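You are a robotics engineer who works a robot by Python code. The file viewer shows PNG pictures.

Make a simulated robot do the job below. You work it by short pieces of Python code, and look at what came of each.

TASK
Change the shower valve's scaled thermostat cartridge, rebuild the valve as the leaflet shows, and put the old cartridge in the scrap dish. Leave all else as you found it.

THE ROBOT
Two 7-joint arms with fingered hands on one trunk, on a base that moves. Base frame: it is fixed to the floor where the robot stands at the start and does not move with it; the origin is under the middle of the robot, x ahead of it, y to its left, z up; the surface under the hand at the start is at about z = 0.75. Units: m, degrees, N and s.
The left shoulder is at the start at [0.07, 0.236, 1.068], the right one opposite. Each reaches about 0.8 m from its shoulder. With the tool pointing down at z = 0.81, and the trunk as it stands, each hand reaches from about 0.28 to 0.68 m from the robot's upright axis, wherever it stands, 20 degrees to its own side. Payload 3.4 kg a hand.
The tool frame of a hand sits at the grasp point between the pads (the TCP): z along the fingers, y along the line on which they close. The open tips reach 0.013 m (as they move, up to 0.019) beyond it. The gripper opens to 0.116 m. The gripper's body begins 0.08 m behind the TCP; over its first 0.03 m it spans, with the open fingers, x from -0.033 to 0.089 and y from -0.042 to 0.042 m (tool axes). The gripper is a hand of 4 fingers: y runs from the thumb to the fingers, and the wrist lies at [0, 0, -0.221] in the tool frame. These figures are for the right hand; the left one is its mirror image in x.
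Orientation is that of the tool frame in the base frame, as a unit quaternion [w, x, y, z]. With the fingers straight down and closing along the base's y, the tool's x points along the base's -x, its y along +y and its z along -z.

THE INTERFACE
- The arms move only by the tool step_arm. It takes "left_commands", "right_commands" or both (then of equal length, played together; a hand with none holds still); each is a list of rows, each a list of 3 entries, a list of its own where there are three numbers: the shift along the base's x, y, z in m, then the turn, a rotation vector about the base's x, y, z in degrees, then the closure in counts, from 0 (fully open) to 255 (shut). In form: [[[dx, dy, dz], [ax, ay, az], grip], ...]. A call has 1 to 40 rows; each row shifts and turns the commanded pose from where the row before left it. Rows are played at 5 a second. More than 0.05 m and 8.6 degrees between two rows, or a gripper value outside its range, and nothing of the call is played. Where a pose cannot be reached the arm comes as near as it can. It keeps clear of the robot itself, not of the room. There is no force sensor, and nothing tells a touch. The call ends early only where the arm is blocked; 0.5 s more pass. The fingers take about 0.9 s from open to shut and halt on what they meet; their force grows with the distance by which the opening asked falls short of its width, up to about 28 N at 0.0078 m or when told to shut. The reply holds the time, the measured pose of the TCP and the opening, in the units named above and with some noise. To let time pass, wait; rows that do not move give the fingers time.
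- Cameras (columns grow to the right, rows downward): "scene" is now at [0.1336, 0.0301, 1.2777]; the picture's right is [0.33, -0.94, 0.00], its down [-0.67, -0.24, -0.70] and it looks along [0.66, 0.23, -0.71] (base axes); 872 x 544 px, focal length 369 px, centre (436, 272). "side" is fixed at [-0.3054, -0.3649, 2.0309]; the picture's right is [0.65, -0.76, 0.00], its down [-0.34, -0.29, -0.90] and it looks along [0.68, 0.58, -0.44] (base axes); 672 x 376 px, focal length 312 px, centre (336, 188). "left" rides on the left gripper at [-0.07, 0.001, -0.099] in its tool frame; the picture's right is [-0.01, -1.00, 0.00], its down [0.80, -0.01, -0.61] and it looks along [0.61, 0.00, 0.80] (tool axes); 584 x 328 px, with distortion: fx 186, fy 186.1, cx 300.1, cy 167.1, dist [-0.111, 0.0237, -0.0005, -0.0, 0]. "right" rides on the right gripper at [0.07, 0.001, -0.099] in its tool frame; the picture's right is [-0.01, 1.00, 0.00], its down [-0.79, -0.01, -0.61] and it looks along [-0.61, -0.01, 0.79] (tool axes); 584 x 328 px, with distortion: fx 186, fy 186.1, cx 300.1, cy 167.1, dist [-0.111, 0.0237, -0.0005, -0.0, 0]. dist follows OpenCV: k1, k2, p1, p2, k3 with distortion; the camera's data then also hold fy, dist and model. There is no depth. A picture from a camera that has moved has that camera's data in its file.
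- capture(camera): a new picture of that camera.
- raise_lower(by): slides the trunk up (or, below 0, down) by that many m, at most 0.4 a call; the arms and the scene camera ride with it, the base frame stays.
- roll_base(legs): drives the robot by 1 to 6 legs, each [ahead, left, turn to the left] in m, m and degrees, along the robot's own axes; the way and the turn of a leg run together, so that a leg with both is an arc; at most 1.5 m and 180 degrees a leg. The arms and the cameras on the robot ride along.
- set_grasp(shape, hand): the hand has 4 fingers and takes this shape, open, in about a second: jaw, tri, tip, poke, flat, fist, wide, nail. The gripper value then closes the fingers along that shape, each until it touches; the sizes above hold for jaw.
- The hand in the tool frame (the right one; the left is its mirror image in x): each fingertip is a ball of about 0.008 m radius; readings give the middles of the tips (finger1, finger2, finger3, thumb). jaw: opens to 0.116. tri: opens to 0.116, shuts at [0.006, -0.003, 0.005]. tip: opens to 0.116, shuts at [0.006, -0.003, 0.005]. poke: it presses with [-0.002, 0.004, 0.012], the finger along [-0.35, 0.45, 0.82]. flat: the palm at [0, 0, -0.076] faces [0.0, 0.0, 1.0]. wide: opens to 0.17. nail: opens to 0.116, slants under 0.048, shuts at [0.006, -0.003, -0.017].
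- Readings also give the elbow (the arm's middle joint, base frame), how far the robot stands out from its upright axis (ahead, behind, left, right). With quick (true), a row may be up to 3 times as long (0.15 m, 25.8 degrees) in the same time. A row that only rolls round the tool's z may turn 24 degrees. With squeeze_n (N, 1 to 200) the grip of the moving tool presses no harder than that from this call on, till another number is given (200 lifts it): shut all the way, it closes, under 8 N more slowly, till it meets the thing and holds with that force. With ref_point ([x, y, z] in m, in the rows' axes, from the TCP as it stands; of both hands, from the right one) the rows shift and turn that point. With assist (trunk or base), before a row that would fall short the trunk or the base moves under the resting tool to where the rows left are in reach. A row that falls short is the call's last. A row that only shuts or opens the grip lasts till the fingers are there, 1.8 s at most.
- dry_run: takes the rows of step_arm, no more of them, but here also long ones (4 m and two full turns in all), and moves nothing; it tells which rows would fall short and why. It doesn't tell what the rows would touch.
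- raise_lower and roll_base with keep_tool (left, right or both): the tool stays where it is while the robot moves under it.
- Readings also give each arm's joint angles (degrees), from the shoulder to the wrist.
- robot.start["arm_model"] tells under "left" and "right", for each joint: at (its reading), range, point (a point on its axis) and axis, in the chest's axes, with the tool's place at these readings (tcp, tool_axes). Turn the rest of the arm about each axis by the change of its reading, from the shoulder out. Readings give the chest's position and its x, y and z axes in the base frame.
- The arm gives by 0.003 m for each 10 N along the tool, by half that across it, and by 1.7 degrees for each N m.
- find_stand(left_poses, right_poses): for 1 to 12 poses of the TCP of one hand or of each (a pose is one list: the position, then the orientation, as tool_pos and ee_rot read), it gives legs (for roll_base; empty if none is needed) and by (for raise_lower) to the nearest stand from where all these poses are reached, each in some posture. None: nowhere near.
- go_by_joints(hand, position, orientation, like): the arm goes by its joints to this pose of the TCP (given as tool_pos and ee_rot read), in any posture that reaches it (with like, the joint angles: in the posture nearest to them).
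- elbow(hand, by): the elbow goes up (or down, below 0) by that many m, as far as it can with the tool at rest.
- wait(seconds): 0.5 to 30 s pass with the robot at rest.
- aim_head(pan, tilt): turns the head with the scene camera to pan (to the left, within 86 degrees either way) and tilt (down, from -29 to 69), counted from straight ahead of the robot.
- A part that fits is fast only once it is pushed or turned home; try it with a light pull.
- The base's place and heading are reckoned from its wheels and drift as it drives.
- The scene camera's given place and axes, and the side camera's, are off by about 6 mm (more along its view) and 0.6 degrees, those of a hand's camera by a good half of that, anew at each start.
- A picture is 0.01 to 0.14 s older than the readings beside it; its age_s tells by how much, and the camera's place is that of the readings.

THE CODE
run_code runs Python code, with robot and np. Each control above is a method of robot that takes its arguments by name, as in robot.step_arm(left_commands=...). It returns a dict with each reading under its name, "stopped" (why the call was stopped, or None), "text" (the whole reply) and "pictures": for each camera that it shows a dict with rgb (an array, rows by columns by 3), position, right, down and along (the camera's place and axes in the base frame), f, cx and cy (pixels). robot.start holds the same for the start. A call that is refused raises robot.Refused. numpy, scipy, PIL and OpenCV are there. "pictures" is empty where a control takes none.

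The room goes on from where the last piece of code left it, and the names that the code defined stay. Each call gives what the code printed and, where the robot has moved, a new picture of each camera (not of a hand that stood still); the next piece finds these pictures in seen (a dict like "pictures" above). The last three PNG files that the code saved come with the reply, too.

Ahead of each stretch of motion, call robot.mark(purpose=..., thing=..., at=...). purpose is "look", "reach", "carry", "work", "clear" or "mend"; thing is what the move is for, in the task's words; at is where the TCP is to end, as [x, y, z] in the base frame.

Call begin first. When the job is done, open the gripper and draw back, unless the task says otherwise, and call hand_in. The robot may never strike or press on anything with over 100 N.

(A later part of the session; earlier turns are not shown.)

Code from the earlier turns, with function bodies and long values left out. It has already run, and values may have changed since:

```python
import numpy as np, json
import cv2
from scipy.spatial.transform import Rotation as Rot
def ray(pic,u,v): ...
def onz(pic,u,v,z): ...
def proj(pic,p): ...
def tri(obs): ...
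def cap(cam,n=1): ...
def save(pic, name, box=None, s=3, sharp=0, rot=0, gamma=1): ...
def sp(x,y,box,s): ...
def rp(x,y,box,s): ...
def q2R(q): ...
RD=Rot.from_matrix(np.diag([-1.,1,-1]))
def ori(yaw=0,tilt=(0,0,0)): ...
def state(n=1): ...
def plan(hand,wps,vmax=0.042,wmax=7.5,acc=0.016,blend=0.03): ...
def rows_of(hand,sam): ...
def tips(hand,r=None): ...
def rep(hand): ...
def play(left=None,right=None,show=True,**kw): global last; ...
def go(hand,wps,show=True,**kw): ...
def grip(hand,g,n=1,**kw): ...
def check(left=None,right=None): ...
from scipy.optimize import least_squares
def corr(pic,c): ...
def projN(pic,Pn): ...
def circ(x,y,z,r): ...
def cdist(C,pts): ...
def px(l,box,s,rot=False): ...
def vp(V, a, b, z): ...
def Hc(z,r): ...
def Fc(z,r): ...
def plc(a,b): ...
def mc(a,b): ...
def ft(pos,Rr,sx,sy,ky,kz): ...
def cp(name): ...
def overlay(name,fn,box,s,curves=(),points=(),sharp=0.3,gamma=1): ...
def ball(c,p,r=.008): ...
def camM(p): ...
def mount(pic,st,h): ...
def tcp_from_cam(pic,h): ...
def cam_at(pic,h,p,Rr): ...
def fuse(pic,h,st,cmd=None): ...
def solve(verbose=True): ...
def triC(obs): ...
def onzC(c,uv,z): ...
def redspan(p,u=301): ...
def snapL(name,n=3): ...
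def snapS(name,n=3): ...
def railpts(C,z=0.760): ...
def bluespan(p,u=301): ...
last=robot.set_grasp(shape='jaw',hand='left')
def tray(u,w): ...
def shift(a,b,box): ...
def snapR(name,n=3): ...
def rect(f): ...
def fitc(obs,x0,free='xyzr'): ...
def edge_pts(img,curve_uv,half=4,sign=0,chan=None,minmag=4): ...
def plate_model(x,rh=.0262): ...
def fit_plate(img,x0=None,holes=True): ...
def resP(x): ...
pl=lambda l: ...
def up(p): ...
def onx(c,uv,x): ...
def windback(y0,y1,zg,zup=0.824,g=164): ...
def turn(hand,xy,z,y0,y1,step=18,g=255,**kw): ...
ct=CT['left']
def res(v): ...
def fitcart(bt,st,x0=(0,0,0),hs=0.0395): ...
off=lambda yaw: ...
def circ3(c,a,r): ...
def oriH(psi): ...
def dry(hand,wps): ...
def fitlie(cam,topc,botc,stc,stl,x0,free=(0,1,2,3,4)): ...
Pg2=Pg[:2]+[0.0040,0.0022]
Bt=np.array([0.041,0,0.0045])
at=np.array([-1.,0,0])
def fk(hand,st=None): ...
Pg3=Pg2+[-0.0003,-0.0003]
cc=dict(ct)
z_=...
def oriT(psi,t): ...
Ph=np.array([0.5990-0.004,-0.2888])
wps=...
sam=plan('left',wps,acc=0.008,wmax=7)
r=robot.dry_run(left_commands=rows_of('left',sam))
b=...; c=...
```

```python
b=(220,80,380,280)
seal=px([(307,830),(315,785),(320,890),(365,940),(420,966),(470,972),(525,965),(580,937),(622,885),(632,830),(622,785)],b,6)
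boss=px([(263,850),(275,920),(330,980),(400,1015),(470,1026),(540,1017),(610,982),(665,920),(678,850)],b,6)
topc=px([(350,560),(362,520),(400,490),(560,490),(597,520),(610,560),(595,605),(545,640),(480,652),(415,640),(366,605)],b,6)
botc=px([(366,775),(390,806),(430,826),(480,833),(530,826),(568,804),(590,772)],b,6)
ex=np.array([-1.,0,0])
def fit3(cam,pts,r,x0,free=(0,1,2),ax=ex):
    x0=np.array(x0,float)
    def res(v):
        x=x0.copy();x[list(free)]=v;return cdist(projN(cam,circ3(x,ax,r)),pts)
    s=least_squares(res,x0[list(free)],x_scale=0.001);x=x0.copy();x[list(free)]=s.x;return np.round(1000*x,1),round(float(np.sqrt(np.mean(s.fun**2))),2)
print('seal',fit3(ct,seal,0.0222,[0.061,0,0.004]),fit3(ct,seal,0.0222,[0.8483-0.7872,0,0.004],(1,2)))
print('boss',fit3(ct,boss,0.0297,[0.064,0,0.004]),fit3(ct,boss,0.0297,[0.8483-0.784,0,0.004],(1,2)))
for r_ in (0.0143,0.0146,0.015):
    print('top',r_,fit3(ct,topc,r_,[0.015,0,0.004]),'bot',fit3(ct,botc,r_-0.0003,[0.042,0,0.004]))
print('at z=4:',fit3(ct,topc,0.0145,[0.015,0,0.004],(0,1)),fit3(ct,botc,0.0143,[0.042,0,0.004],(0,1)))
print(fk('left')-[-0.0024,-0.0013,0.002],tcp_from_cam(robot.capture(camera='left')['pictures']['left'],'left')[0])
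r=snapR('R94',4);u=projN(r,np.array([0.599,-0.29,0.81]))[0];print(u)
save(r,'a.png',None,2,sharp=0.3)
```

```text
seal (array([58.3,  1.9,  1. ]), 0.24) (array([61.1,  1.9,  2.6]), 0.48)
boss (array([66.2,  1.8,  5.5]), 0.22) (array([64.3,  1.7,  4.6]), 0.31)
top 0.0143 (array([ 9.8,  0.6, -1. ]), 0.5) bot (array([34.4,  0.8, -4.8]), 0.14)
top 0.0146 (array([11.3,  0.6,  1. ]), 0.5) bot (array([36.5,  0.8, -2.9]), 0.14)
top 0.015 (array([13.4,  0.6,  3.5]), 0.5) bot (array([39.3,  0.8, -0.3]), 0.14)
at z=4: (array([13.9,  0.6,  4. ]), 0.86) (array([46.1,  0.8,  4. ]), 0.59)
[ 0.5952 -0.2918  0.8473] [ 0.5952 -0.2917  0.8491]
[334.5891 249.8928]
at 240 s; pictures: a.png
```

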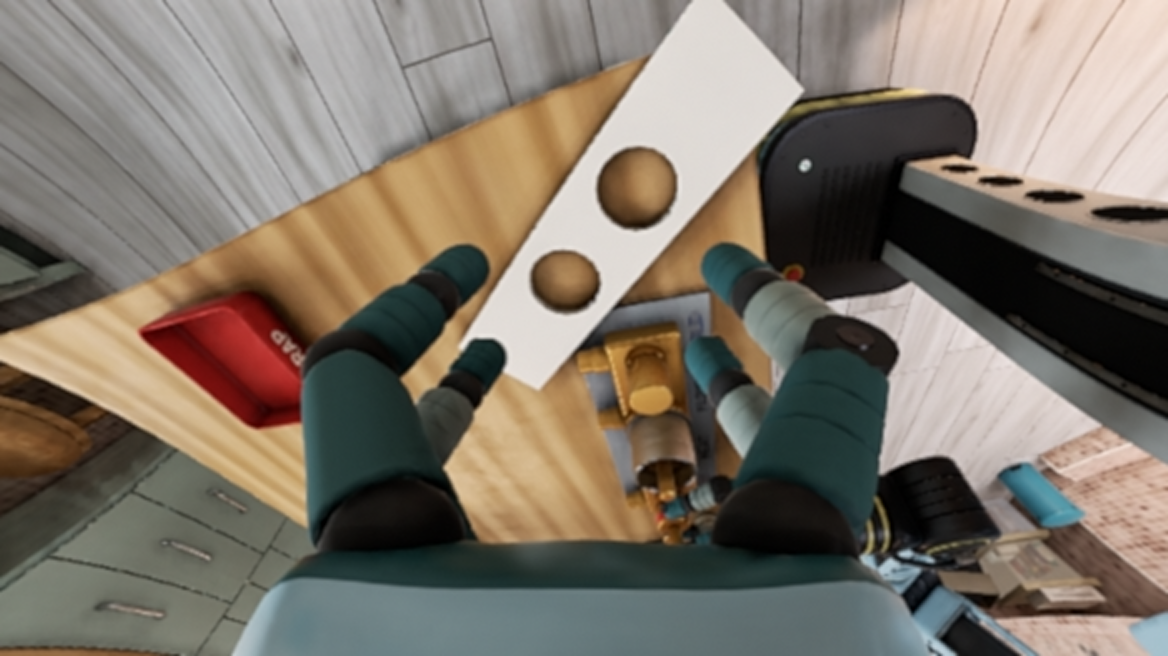

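```python
Ph=Ph+[0,0.0011]
go('left',[dict(p=np.r_[Ph,0.8385],v=0.005)])
c=snapL('L95',3);save(c,'a.png',(250,160,350,260),10,sharp=0.3)
print(shift(cp('L94'),c,(284,170,318,205)),shift(cp('L94'),c,(290,108,312,125)));print(fk('left')-[-0.0024,-0.0013,0.002])
```

```text
left t 241.0 pos [ 0.594  -0.2905  0.8394] err mm [-1.  -2.8  0.9] rot err [0.16 0.16 0.16] w 0.0159 g 255 stopped None
   tips [[-0.0194, 0.0115, 0.0041], [0.0185, 0.02, 0.0048], [0.0191, -0.0181, 0.004], [-0.0191, -0.0107, 0.0042]] j [24.8, 17.5, -74.5, 109.1, -59.3, -77.6, 171.6] chest z 1.0634
(array([ 0.4225, -0.0667], dtype=float32), 0.969) (array([-0.128 ,  0.0027], dtype=float32), 0.996)
[ 0.5944 -0.2907  0.8379]
at 241 s; pictures: scene, left, side, a.png
```

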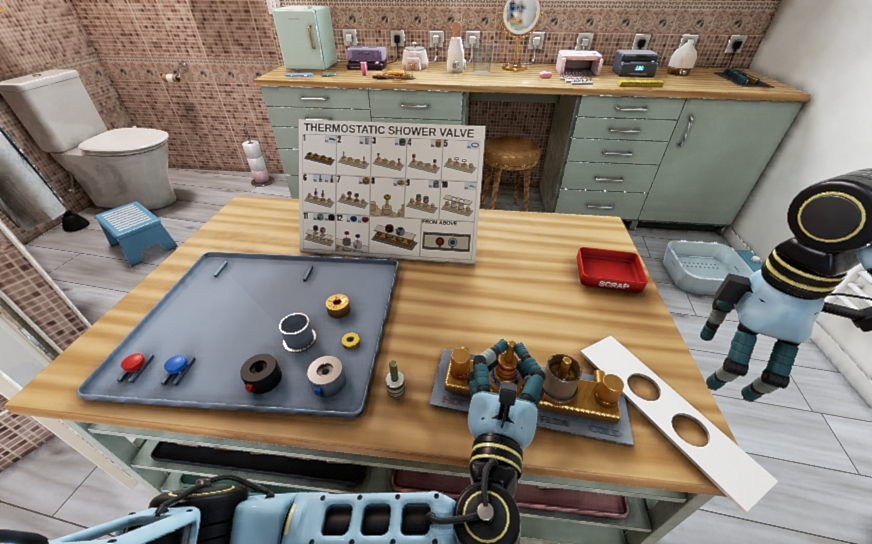

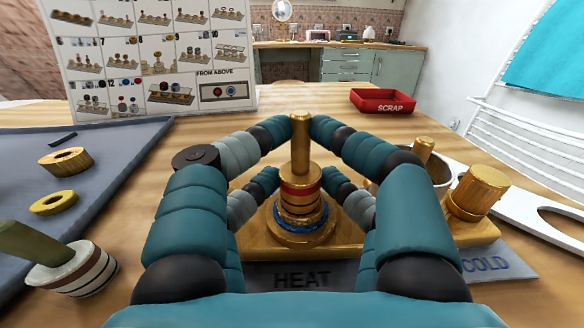

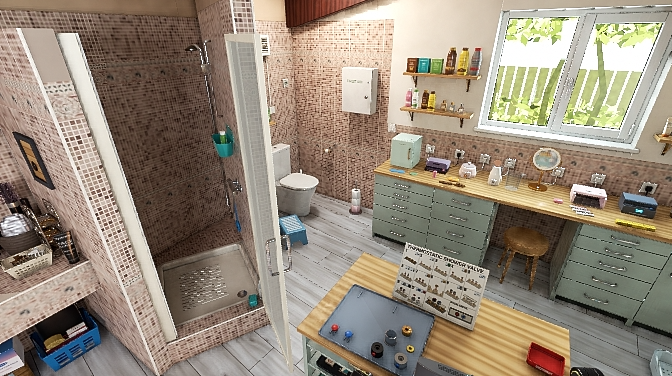

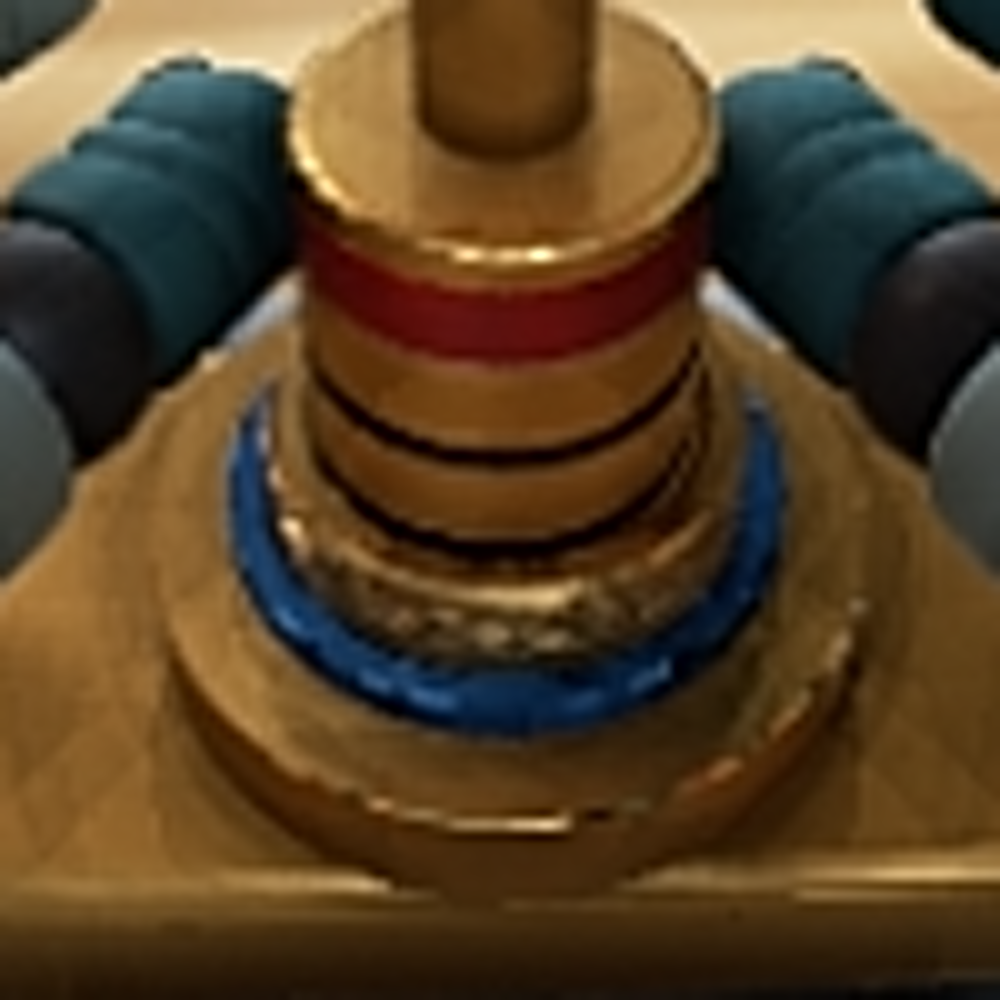

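```python
robot.mark(purpose='work',thing='new cartridge',at=[float(Ph[0]),float(Ph[1]),0.826])
Ph=Ph+[0.0005,-0.0002]
go('left',[dict(p=np.r_[Ph,0.828],v=0.003)])
c=snapL('L96',3);save(c,'a.png',(240,100,360,260),7,sharp=0.3)
print(shift(cp('L94'),c,(284,170,318,195)),shift(cp('L94'),c,(290,108,312,125)));print(fk('left')-[-0.0024,-0.0013,0.002],last['left_elbow'])
```

```text
left t 242.2 pos [ 0.5946 -0.2908  0.8278] err mm [-0.9 -2.9 -0.2] rot err [ 0.16  0.16 -0.  ] w 0.0158 g 255 stopped None
   tips [[-0.0194, 0.0115, 0.0041], [0.0185, 0.02, 0.0048], [0.0191, -0.0181, 0.004], [-0.0191, -0.0107, 0.0042]] j [21.0, 16.5, -71.8, 107.2, -62.5, -74.4, 172.0] chest z 1.0637
(array([ 0.4197, -0.2214], dtype=float32), 0.959) (array([ 0.0484, -0.1   ], dtype=float32), 0.996)
[ 0.595  -0.2902  0.8267] [0.2774, -0.0004, 0.8178]
at 242 s; pictures: scene, left, side, a.png
```

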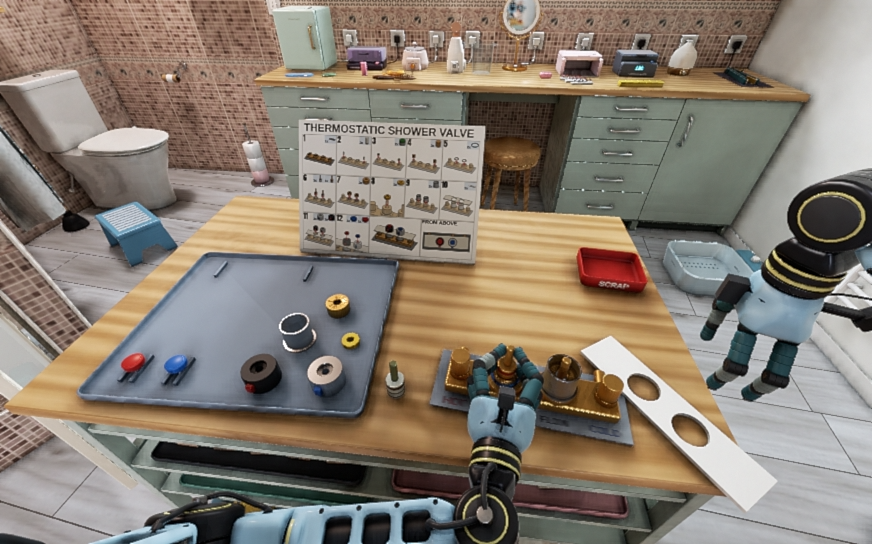

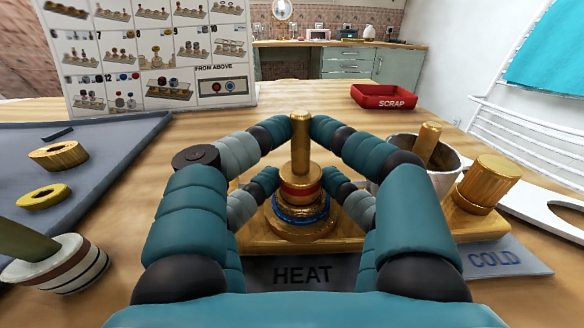

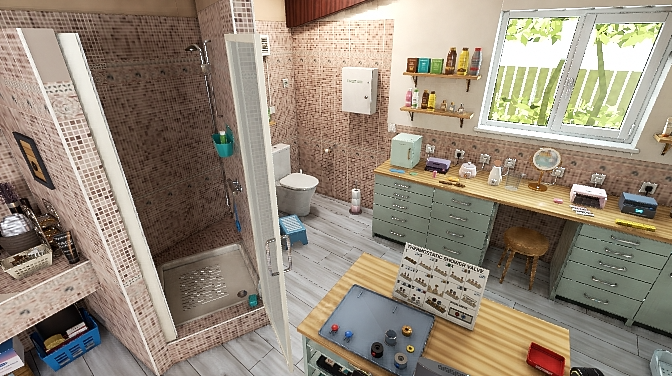

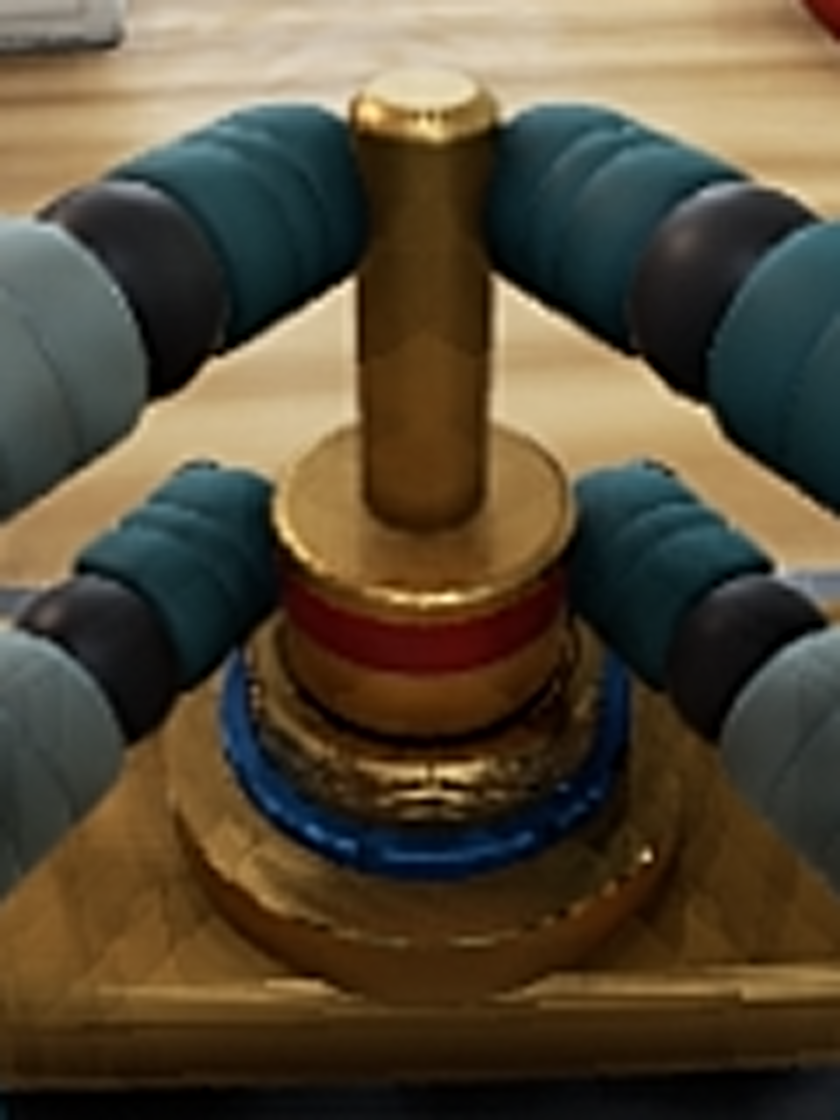

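```python
go('left',[dict(p=np.r_[Ph,0.8195],v=0.0025)])
c=snapL('L97',3);save(c,'a.png',(240,100,360,260),7,sharp=0.3)
print(shift(cp('L96'),c,(284,165,318,195)),shift(cp('L96'),c,(290,108,312,125)),shift(cp('L96'),c,(270,212,335,240)));print(fk('left')-[-0.0024,-0.0013,0.002],last['left_elbow'])
s=snapS('S97',3);save(s,'b.png',(450,310,570,430),8,sharp=0.4)
```

```text
left t 243.3 pos [ 0.5948 -0.2907  0.8214] err mm [-0.7 -2.8  1.9] rot err [ 0. -0.  0.] w 0.0146 g 255 stopped None
   tips [[-0.0194, 0.0115, 0.0041], [0.0185, 0.02, 0.0048], [0.0191, -0.0181, 0.004], [-0.0191, -0.0107, 0.0042]] j [18.7, 15.8, -70.0, 106.2, -64.6, -72.3, 172.4] chest z 1.0638
(array([ 0.1524, -0.1628], dtype=float32), 0.991) (array([ 0.3926, -0.0505], dtype=float32), 0.979) (array([-2.4676, -5.4638], dtype=float32), 0.474)
[ 0.5945 -0.2907  0.8217] [0.2672, -0.0019, 0.8122]
at 243 s; pictures: scene, left, side, a.png, b.png
```

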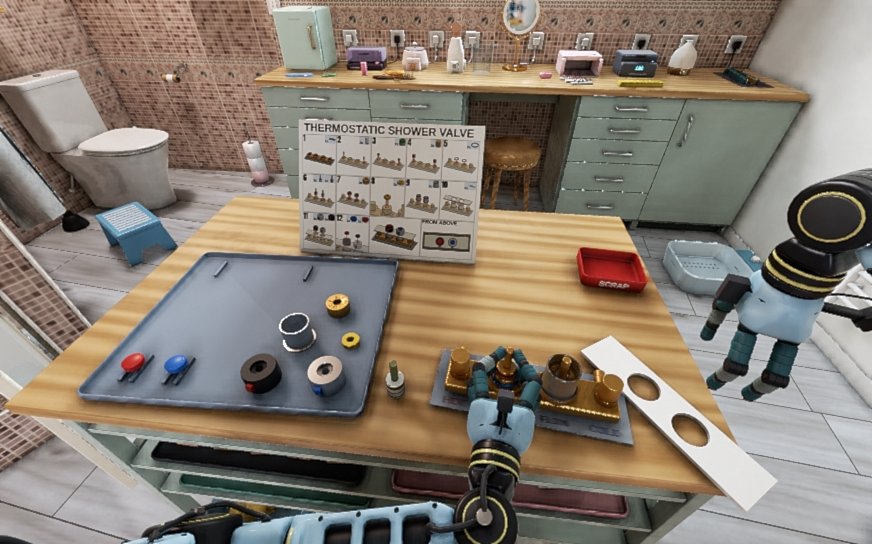

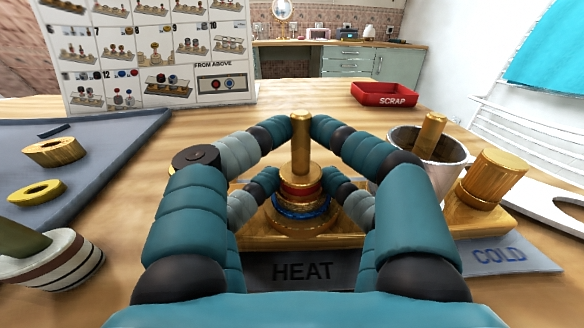

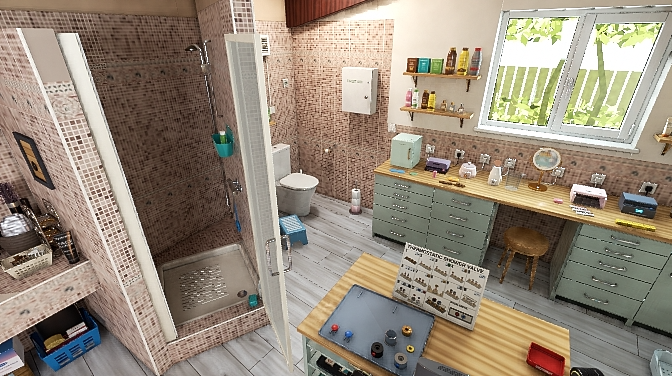

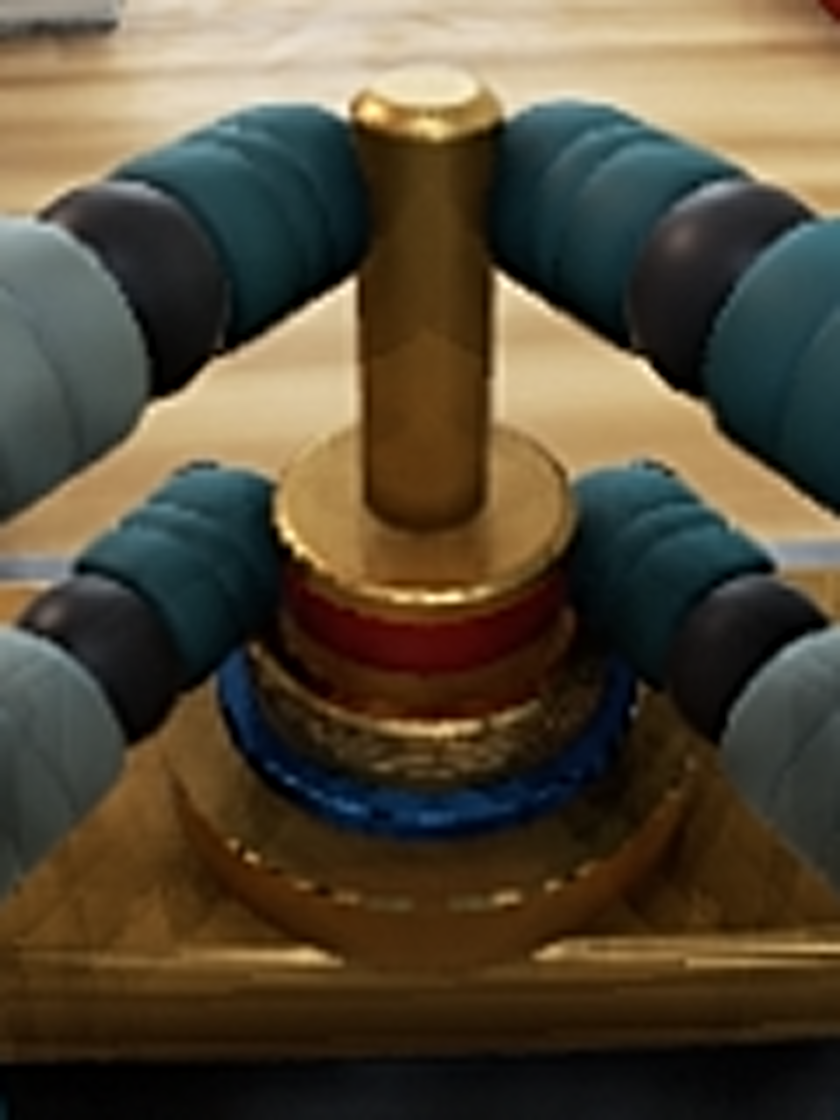

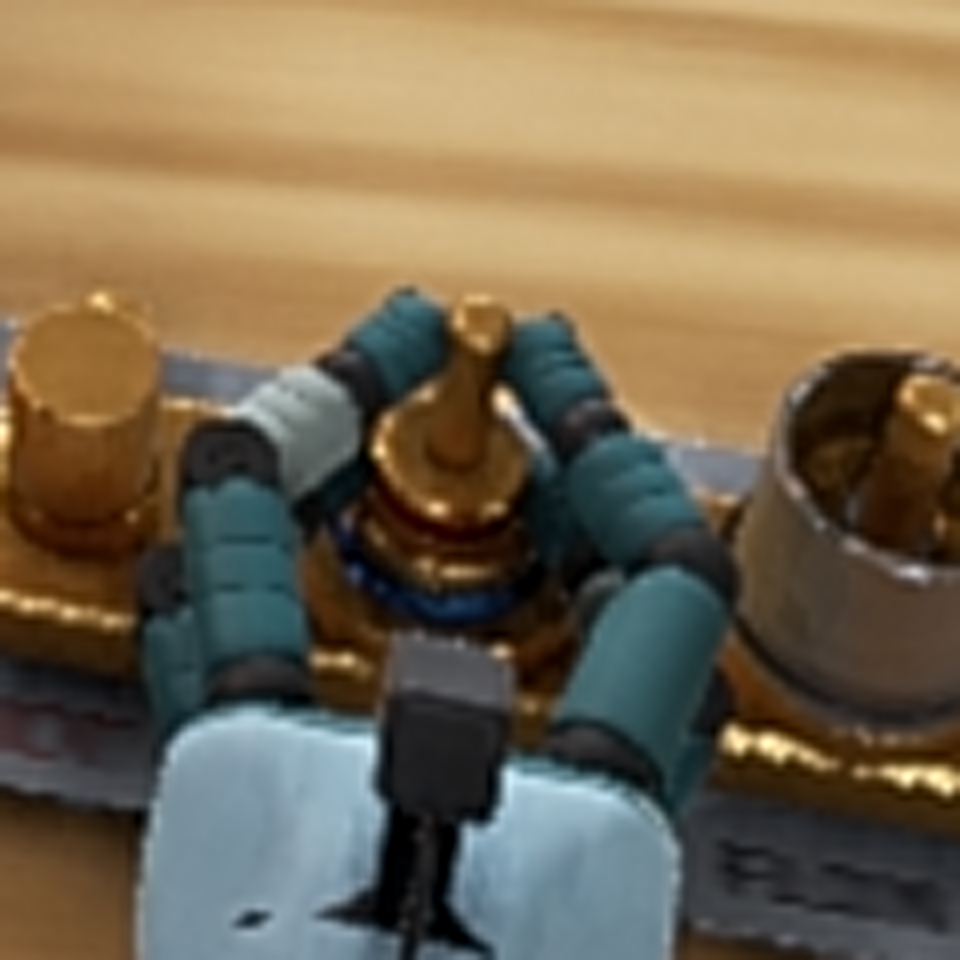

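```python
def warp_like(ref,cur,z,box,s):
    # resample ref so that points on plane z coincide with cur
    us,vs=np.meshgrid(np.linspace(box[0],box[2],4),np.linspace(box[1],box[3],4))
    P=np.array([onzC(cur,(u,v),z) for u,v in zip(us.ravel(),vs.ravel())])
    Hm,_=cv2.findHomography(projN(ref,P).astype('float32'),projN(cur,P).astype('float32'))
    out=dict(cur);out['rgb']=cv2.warpPerspective(np.asarray(ref['rgb']).astype('float32'),Hm,(cur['rgb'].shape[1],cur['rgb'].shape[0]),flags=cv2.INTER_CUBIC);return out
def side_by(p1,p2,box,s,fn,sharp=0.4):
    save(p1,'t1.png',box,s,sharp=sharp);save(p2,'t2.png',box,s,sharp=sharp)
    im=np.hstack([cv2.imread('t1.png'),cv2.imread('t2.png')]);import os;os.remove('t1.png');os.remove('t2.png');cv2.imwrite(fn,im)
cur=cp('S97');w=warp_like(cp('S71'),cur,0.83,(480,335,590,405),1)
print('flow stem shift',shift(w,cur,(555,350,580,375)))
side_by(w,cur,(485,340,530,400),14,'a.png')
```

```text
flow stem shift (array([0.3996, 0.2543], dtype=float32), 0.977)
at 243 s; pictures: a.png
```

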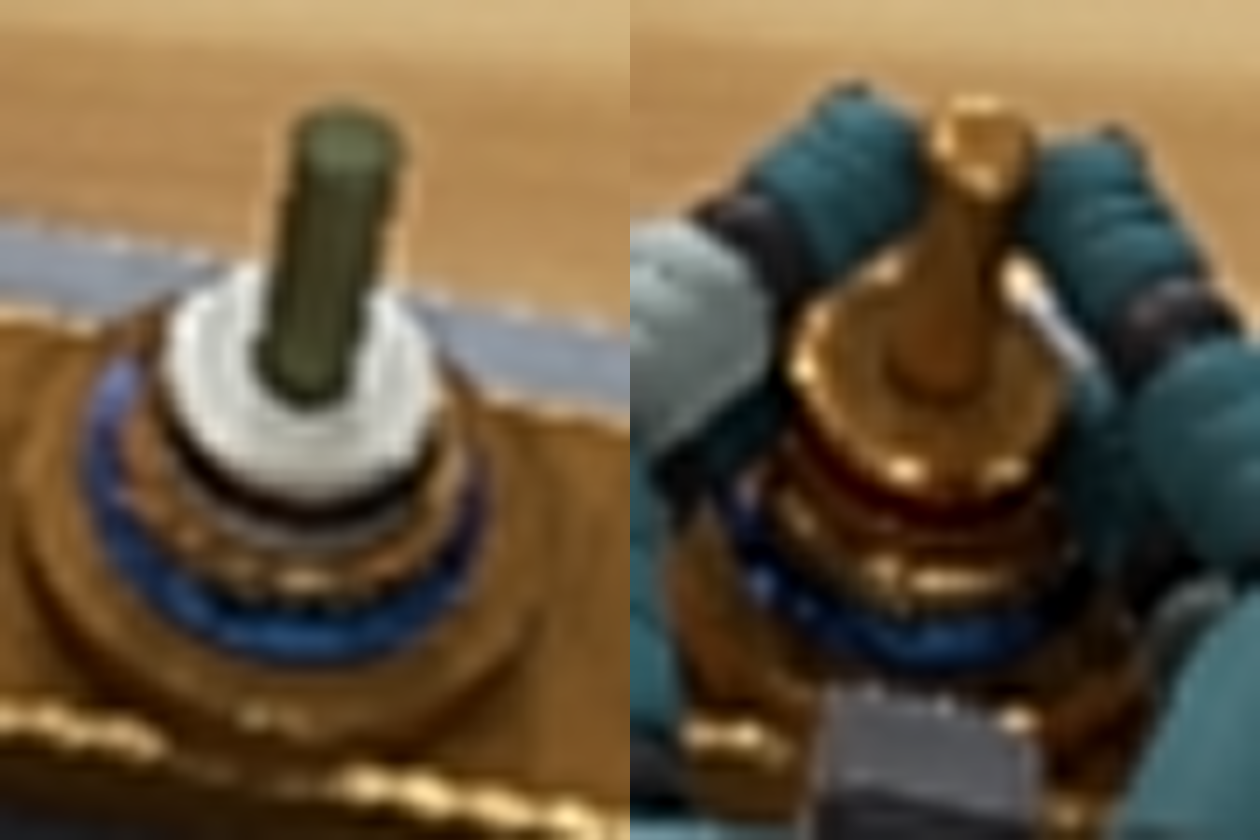

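```python
go('left',[dict(p=np.r_[Ph,0.8165],v=0.002)])
c=snapL('L98',3);side_by(cp('L97'),c,(255,100,345,250),7,'a.png')
print('cart',shift(cp('L97'),c,(284,165,318,195)),'stem',shift(cp('L97'),c,(290,108,312,125)),'seal',shift(cp('L97'),c,(280,208,325,235)),'HEAT',shift(cp('L97'),c,(268,258,340,285)));print(fk('left')-[-0.0024,-0.0013,0.002],last['left_elbow'])
cur=snapS('S98',4);w=warp_like(cp('S71'),cur,0.83,(480,335,590,405),1)
print('flow stem shift',shift(w,cur,(555,350,580,375)),'new stem',shift(cp('S97'),cur,(500,345,517,372)))
side_by(w,cur,(485,340,530,400),14,'b.png')
```

```text
left t 244.0 pos [ 0.5949 -0.2906  0.821 ] err mm [-0.6 -2.7  4.5] rot err [ 0.   -0.16  0.  ] w 0.0146 g 255 stopped None
   tips [[-0.0194, 0.0115, 0.0041], [0.0185, 0.02, 0.0048], [0.0191, -0.0181, 0.004], [-0.0191, -0.0107, 0.0042]] j [17.5, 15.4, -68.8, 105.9, -65.6, -71.0, 172.3] chest z 1.0635
cart (array([-0.0595, -0.27  ], dtype=float32), 0.988) stem (array([ 0.1491, -0.3659], dtype=float32), 0.971) seal (array([-0.4906, -0.5132], dtype=float32), 0.807) HEAT (array([-0.3989, -0.1018], dtype=float32), 0.991)
[ 0.5957 -0.2912  0.8209] [0.2629, -0.0065, 0.8089]
flow stem shift (array([0.3891, 0.2274], dtype=float32), 0.976) new stem (array([0.5803, 0.5349], dtype=float32), 0.959)
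at 244 s; pictures: scene, left, side, a.png, b.png
```

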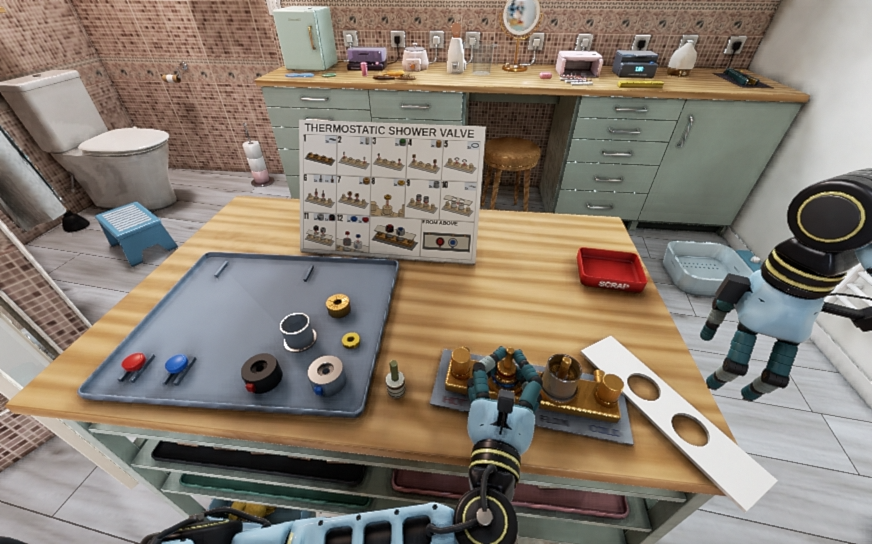

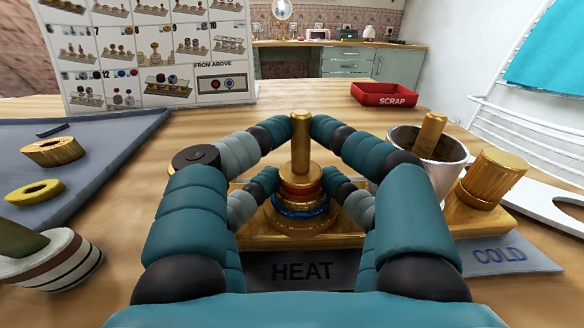

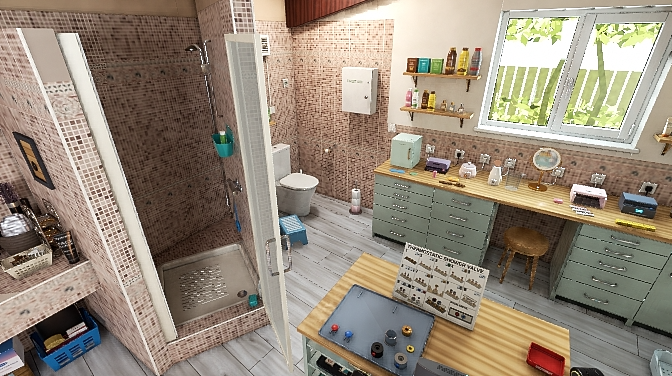

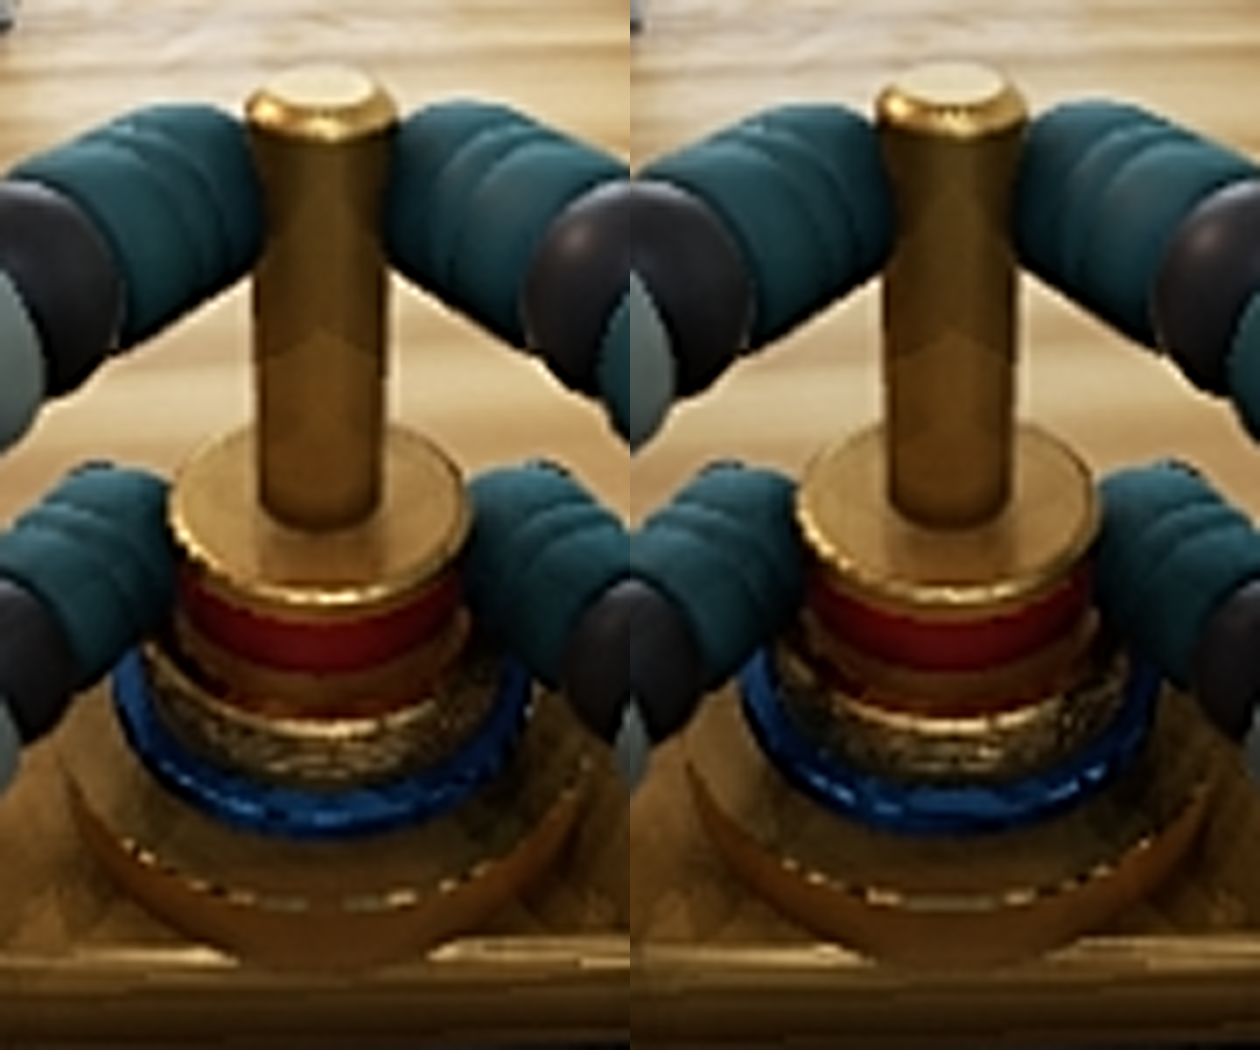

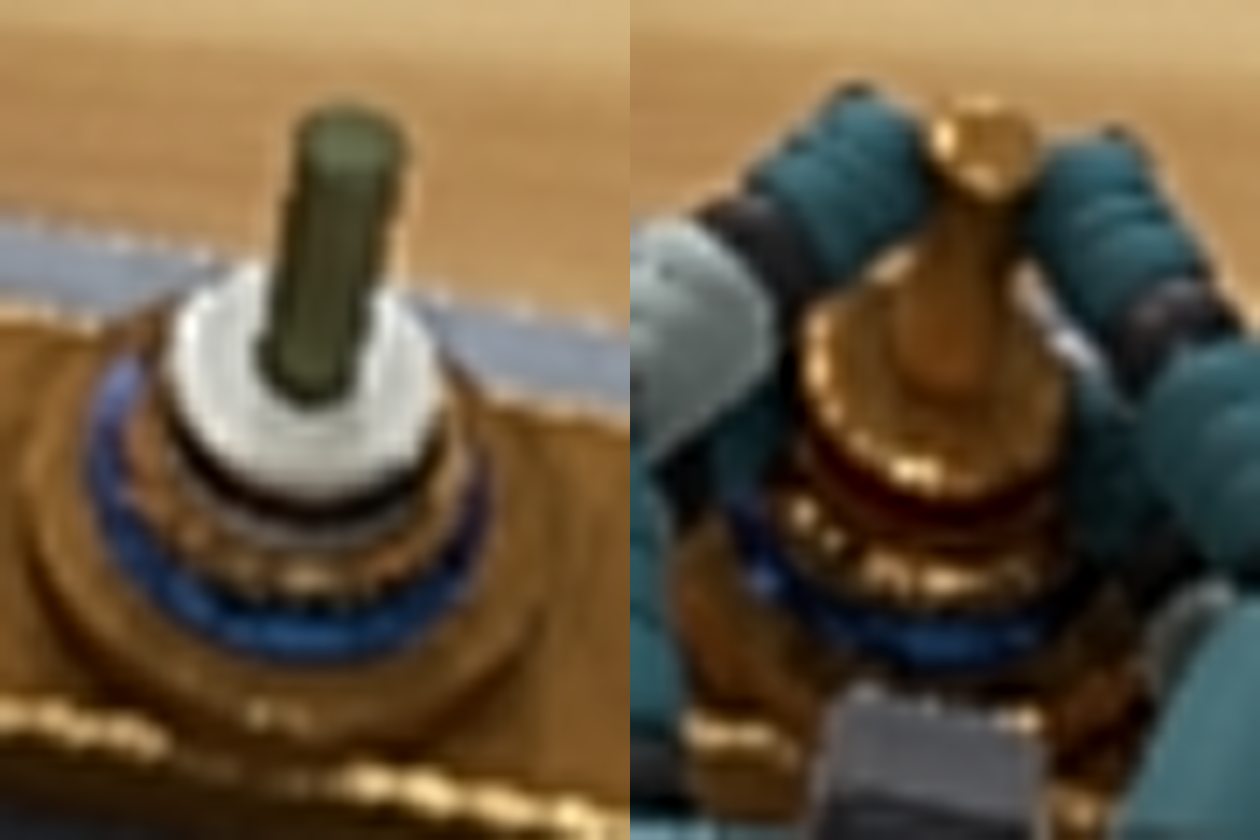

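```python
go('left',[dict(p=np.r_[Ph,0.8248],v=0.003)])
c=snapL('L99',3);side_by(cp('L98'),c,(255,100,345,250),7,'a.png')
print('cart',shift(cp('L98'),c,(284,165,318,195)),'stem',shift(cp('L98'),c,(290,108,312,125)),'seal',shift(cp('L98'),c,(280,208,325,235)),'HEAT',shift(cp('L98'),c,(268,258,340,285)));print(fk('left')-[-0.0024,-0.0013,0.002],last['left_elbow'])
```

```text
left t 245.0 pos [ 0.5941 -0.2902  0.8256] err mm [-1.4 -2.3  0.8] rot err [ 0.08  0.32 -0.08] w 0.0145 g 255 stopped None
   tips [[-0.0194, 0.0115, 0.0041], [0.0181, 0.0189, 0.0035], [0.019, -0.0199, 0.0038], [-0.0191, -0.0107, 0.0042]] j [17.3, 15.5, -68.5, 107.1, -65.1, -71.3, 171.0] chest z 1.0626
cart (array([0.143 , 0.4636], dtype=float32), 0.992) stem (array([-0.3242,  0.6354], dtype=float32), 0.99) seal (array([1.4004, 2.0515], dtype=float32), 0.814) HEAT (array([0.5705, 0.6364], dtype=float32), 0.949)
[ 0.5946 -0.2884  0.8239] [0.2652, -0.0038, 0.8061]
at 245 s; pictures: scene, left, side, a.png
```

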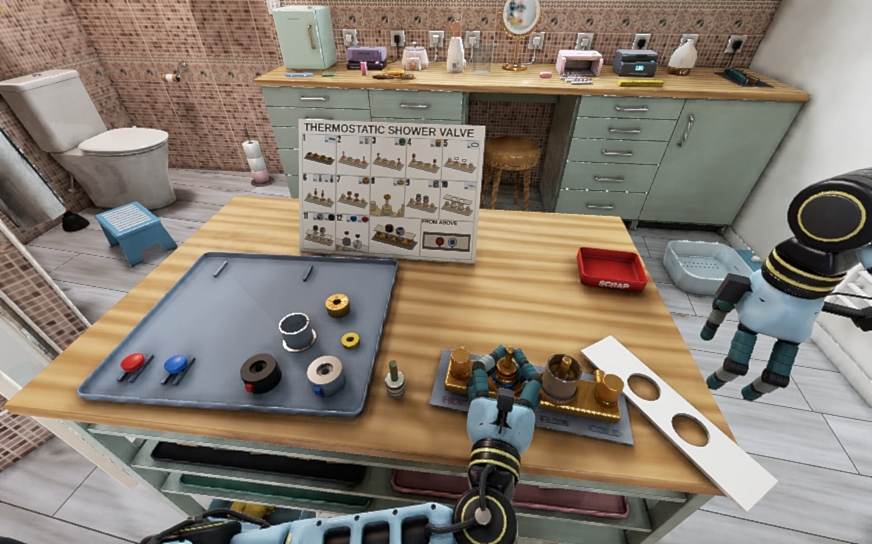

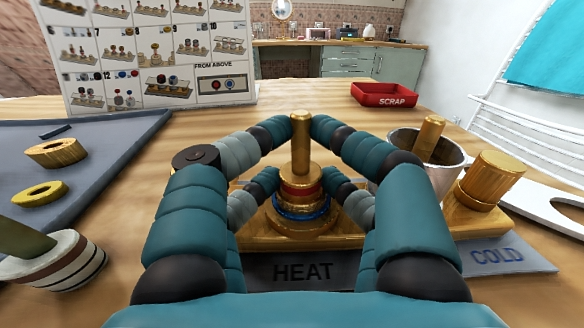

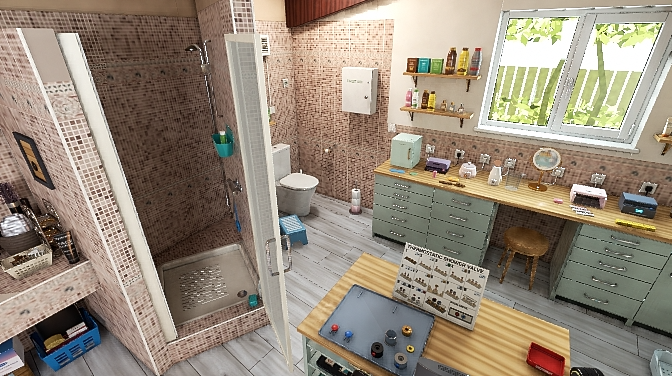

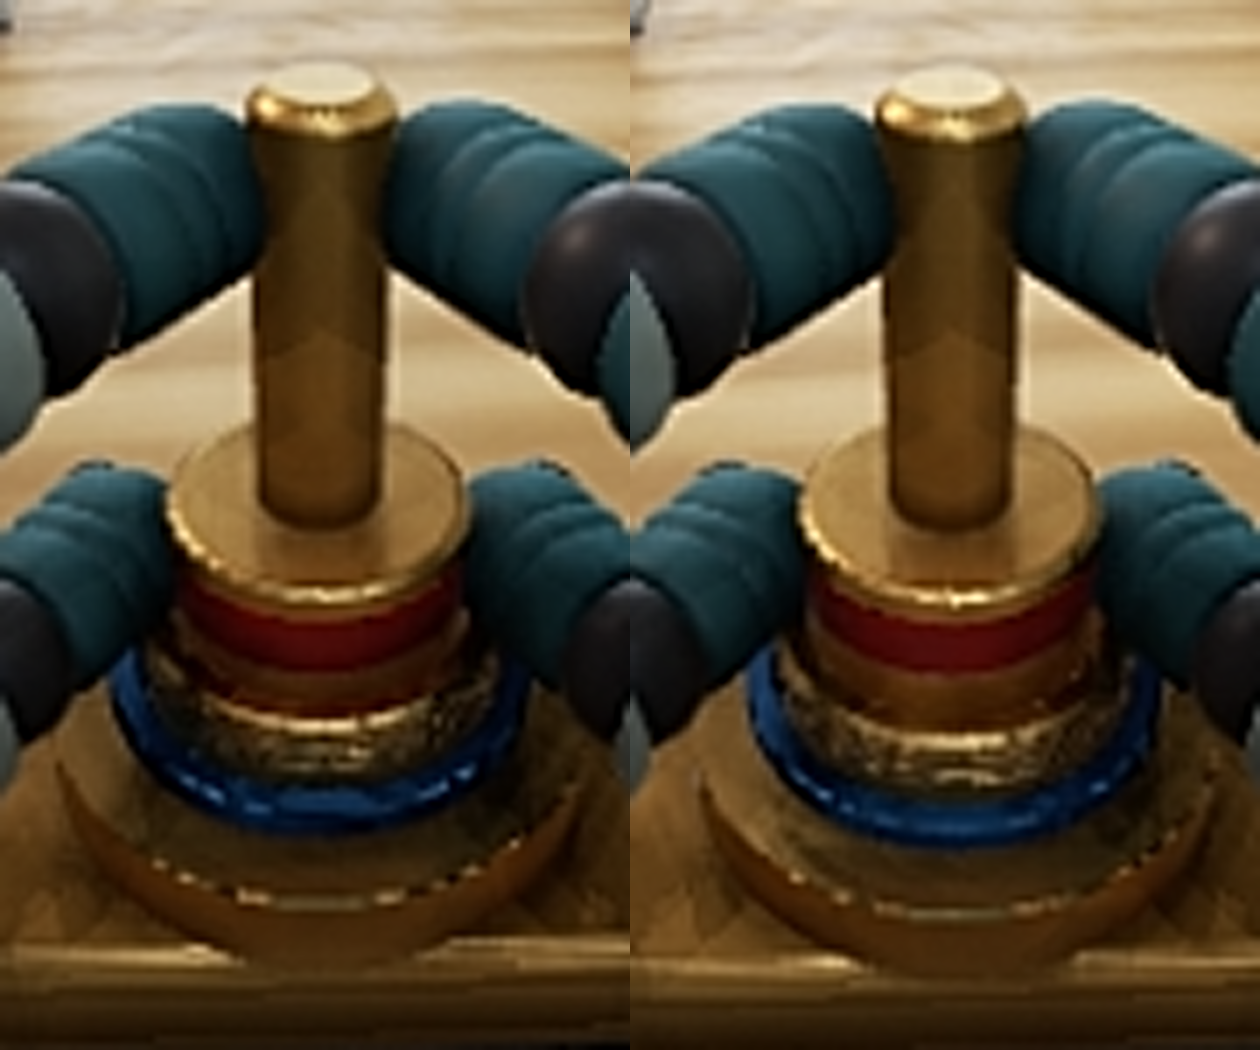

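```python
play(left=[(np.r_[Ph,0.8225],oriH(0),255),(np.r_[Ph,0.821],oriH(0),255),(np.r_[Ph,0.821],oriH(0),178)],show=False)
go('left',[dict(p=np.r_[Ph,0.842],v=0.008)])
c=snapL('L100',3);save(c,'a.png',(250,100,350,260),7,sharp=0.3)
cur=snapS('S100',4);w=warp_like(cp('S71'),cur,0.83,(480,335,590,405),1)
print('flow stem shift',shift(w,cur,(555,350,580,375)))
side_by(w,cur,(485,340,530,400),14,'b.png');print(fk('left')-[-0.0024,-0.0013,0.002])
```

```text
left t 247.6 pos [ 0.5934 -0.2904  0.8435] err mm [-2.1 -2.5  1.5] rot err [ 0.16  0.16 -0.16] w 0.0362 g 178 stopped None
   tips [[-0.0189, 0.0254, 0.0045], [0.0192, 0.026, 0.0041], [0.0191, -0.0264, 0.0044], [-0.0186, -0.0257, 0.005]] j [17.5, 15.0, -67.5, 109.7, -63.6, -71.7, 167.4] chest z 1.0627
flow stem shift (array([0.1446, 0.0005], dtype=float32), 0.989)
[ 0.5943 -0.2896  0.8414]
at 248 s; pictures: scene, left, side, a.png, b.png
```

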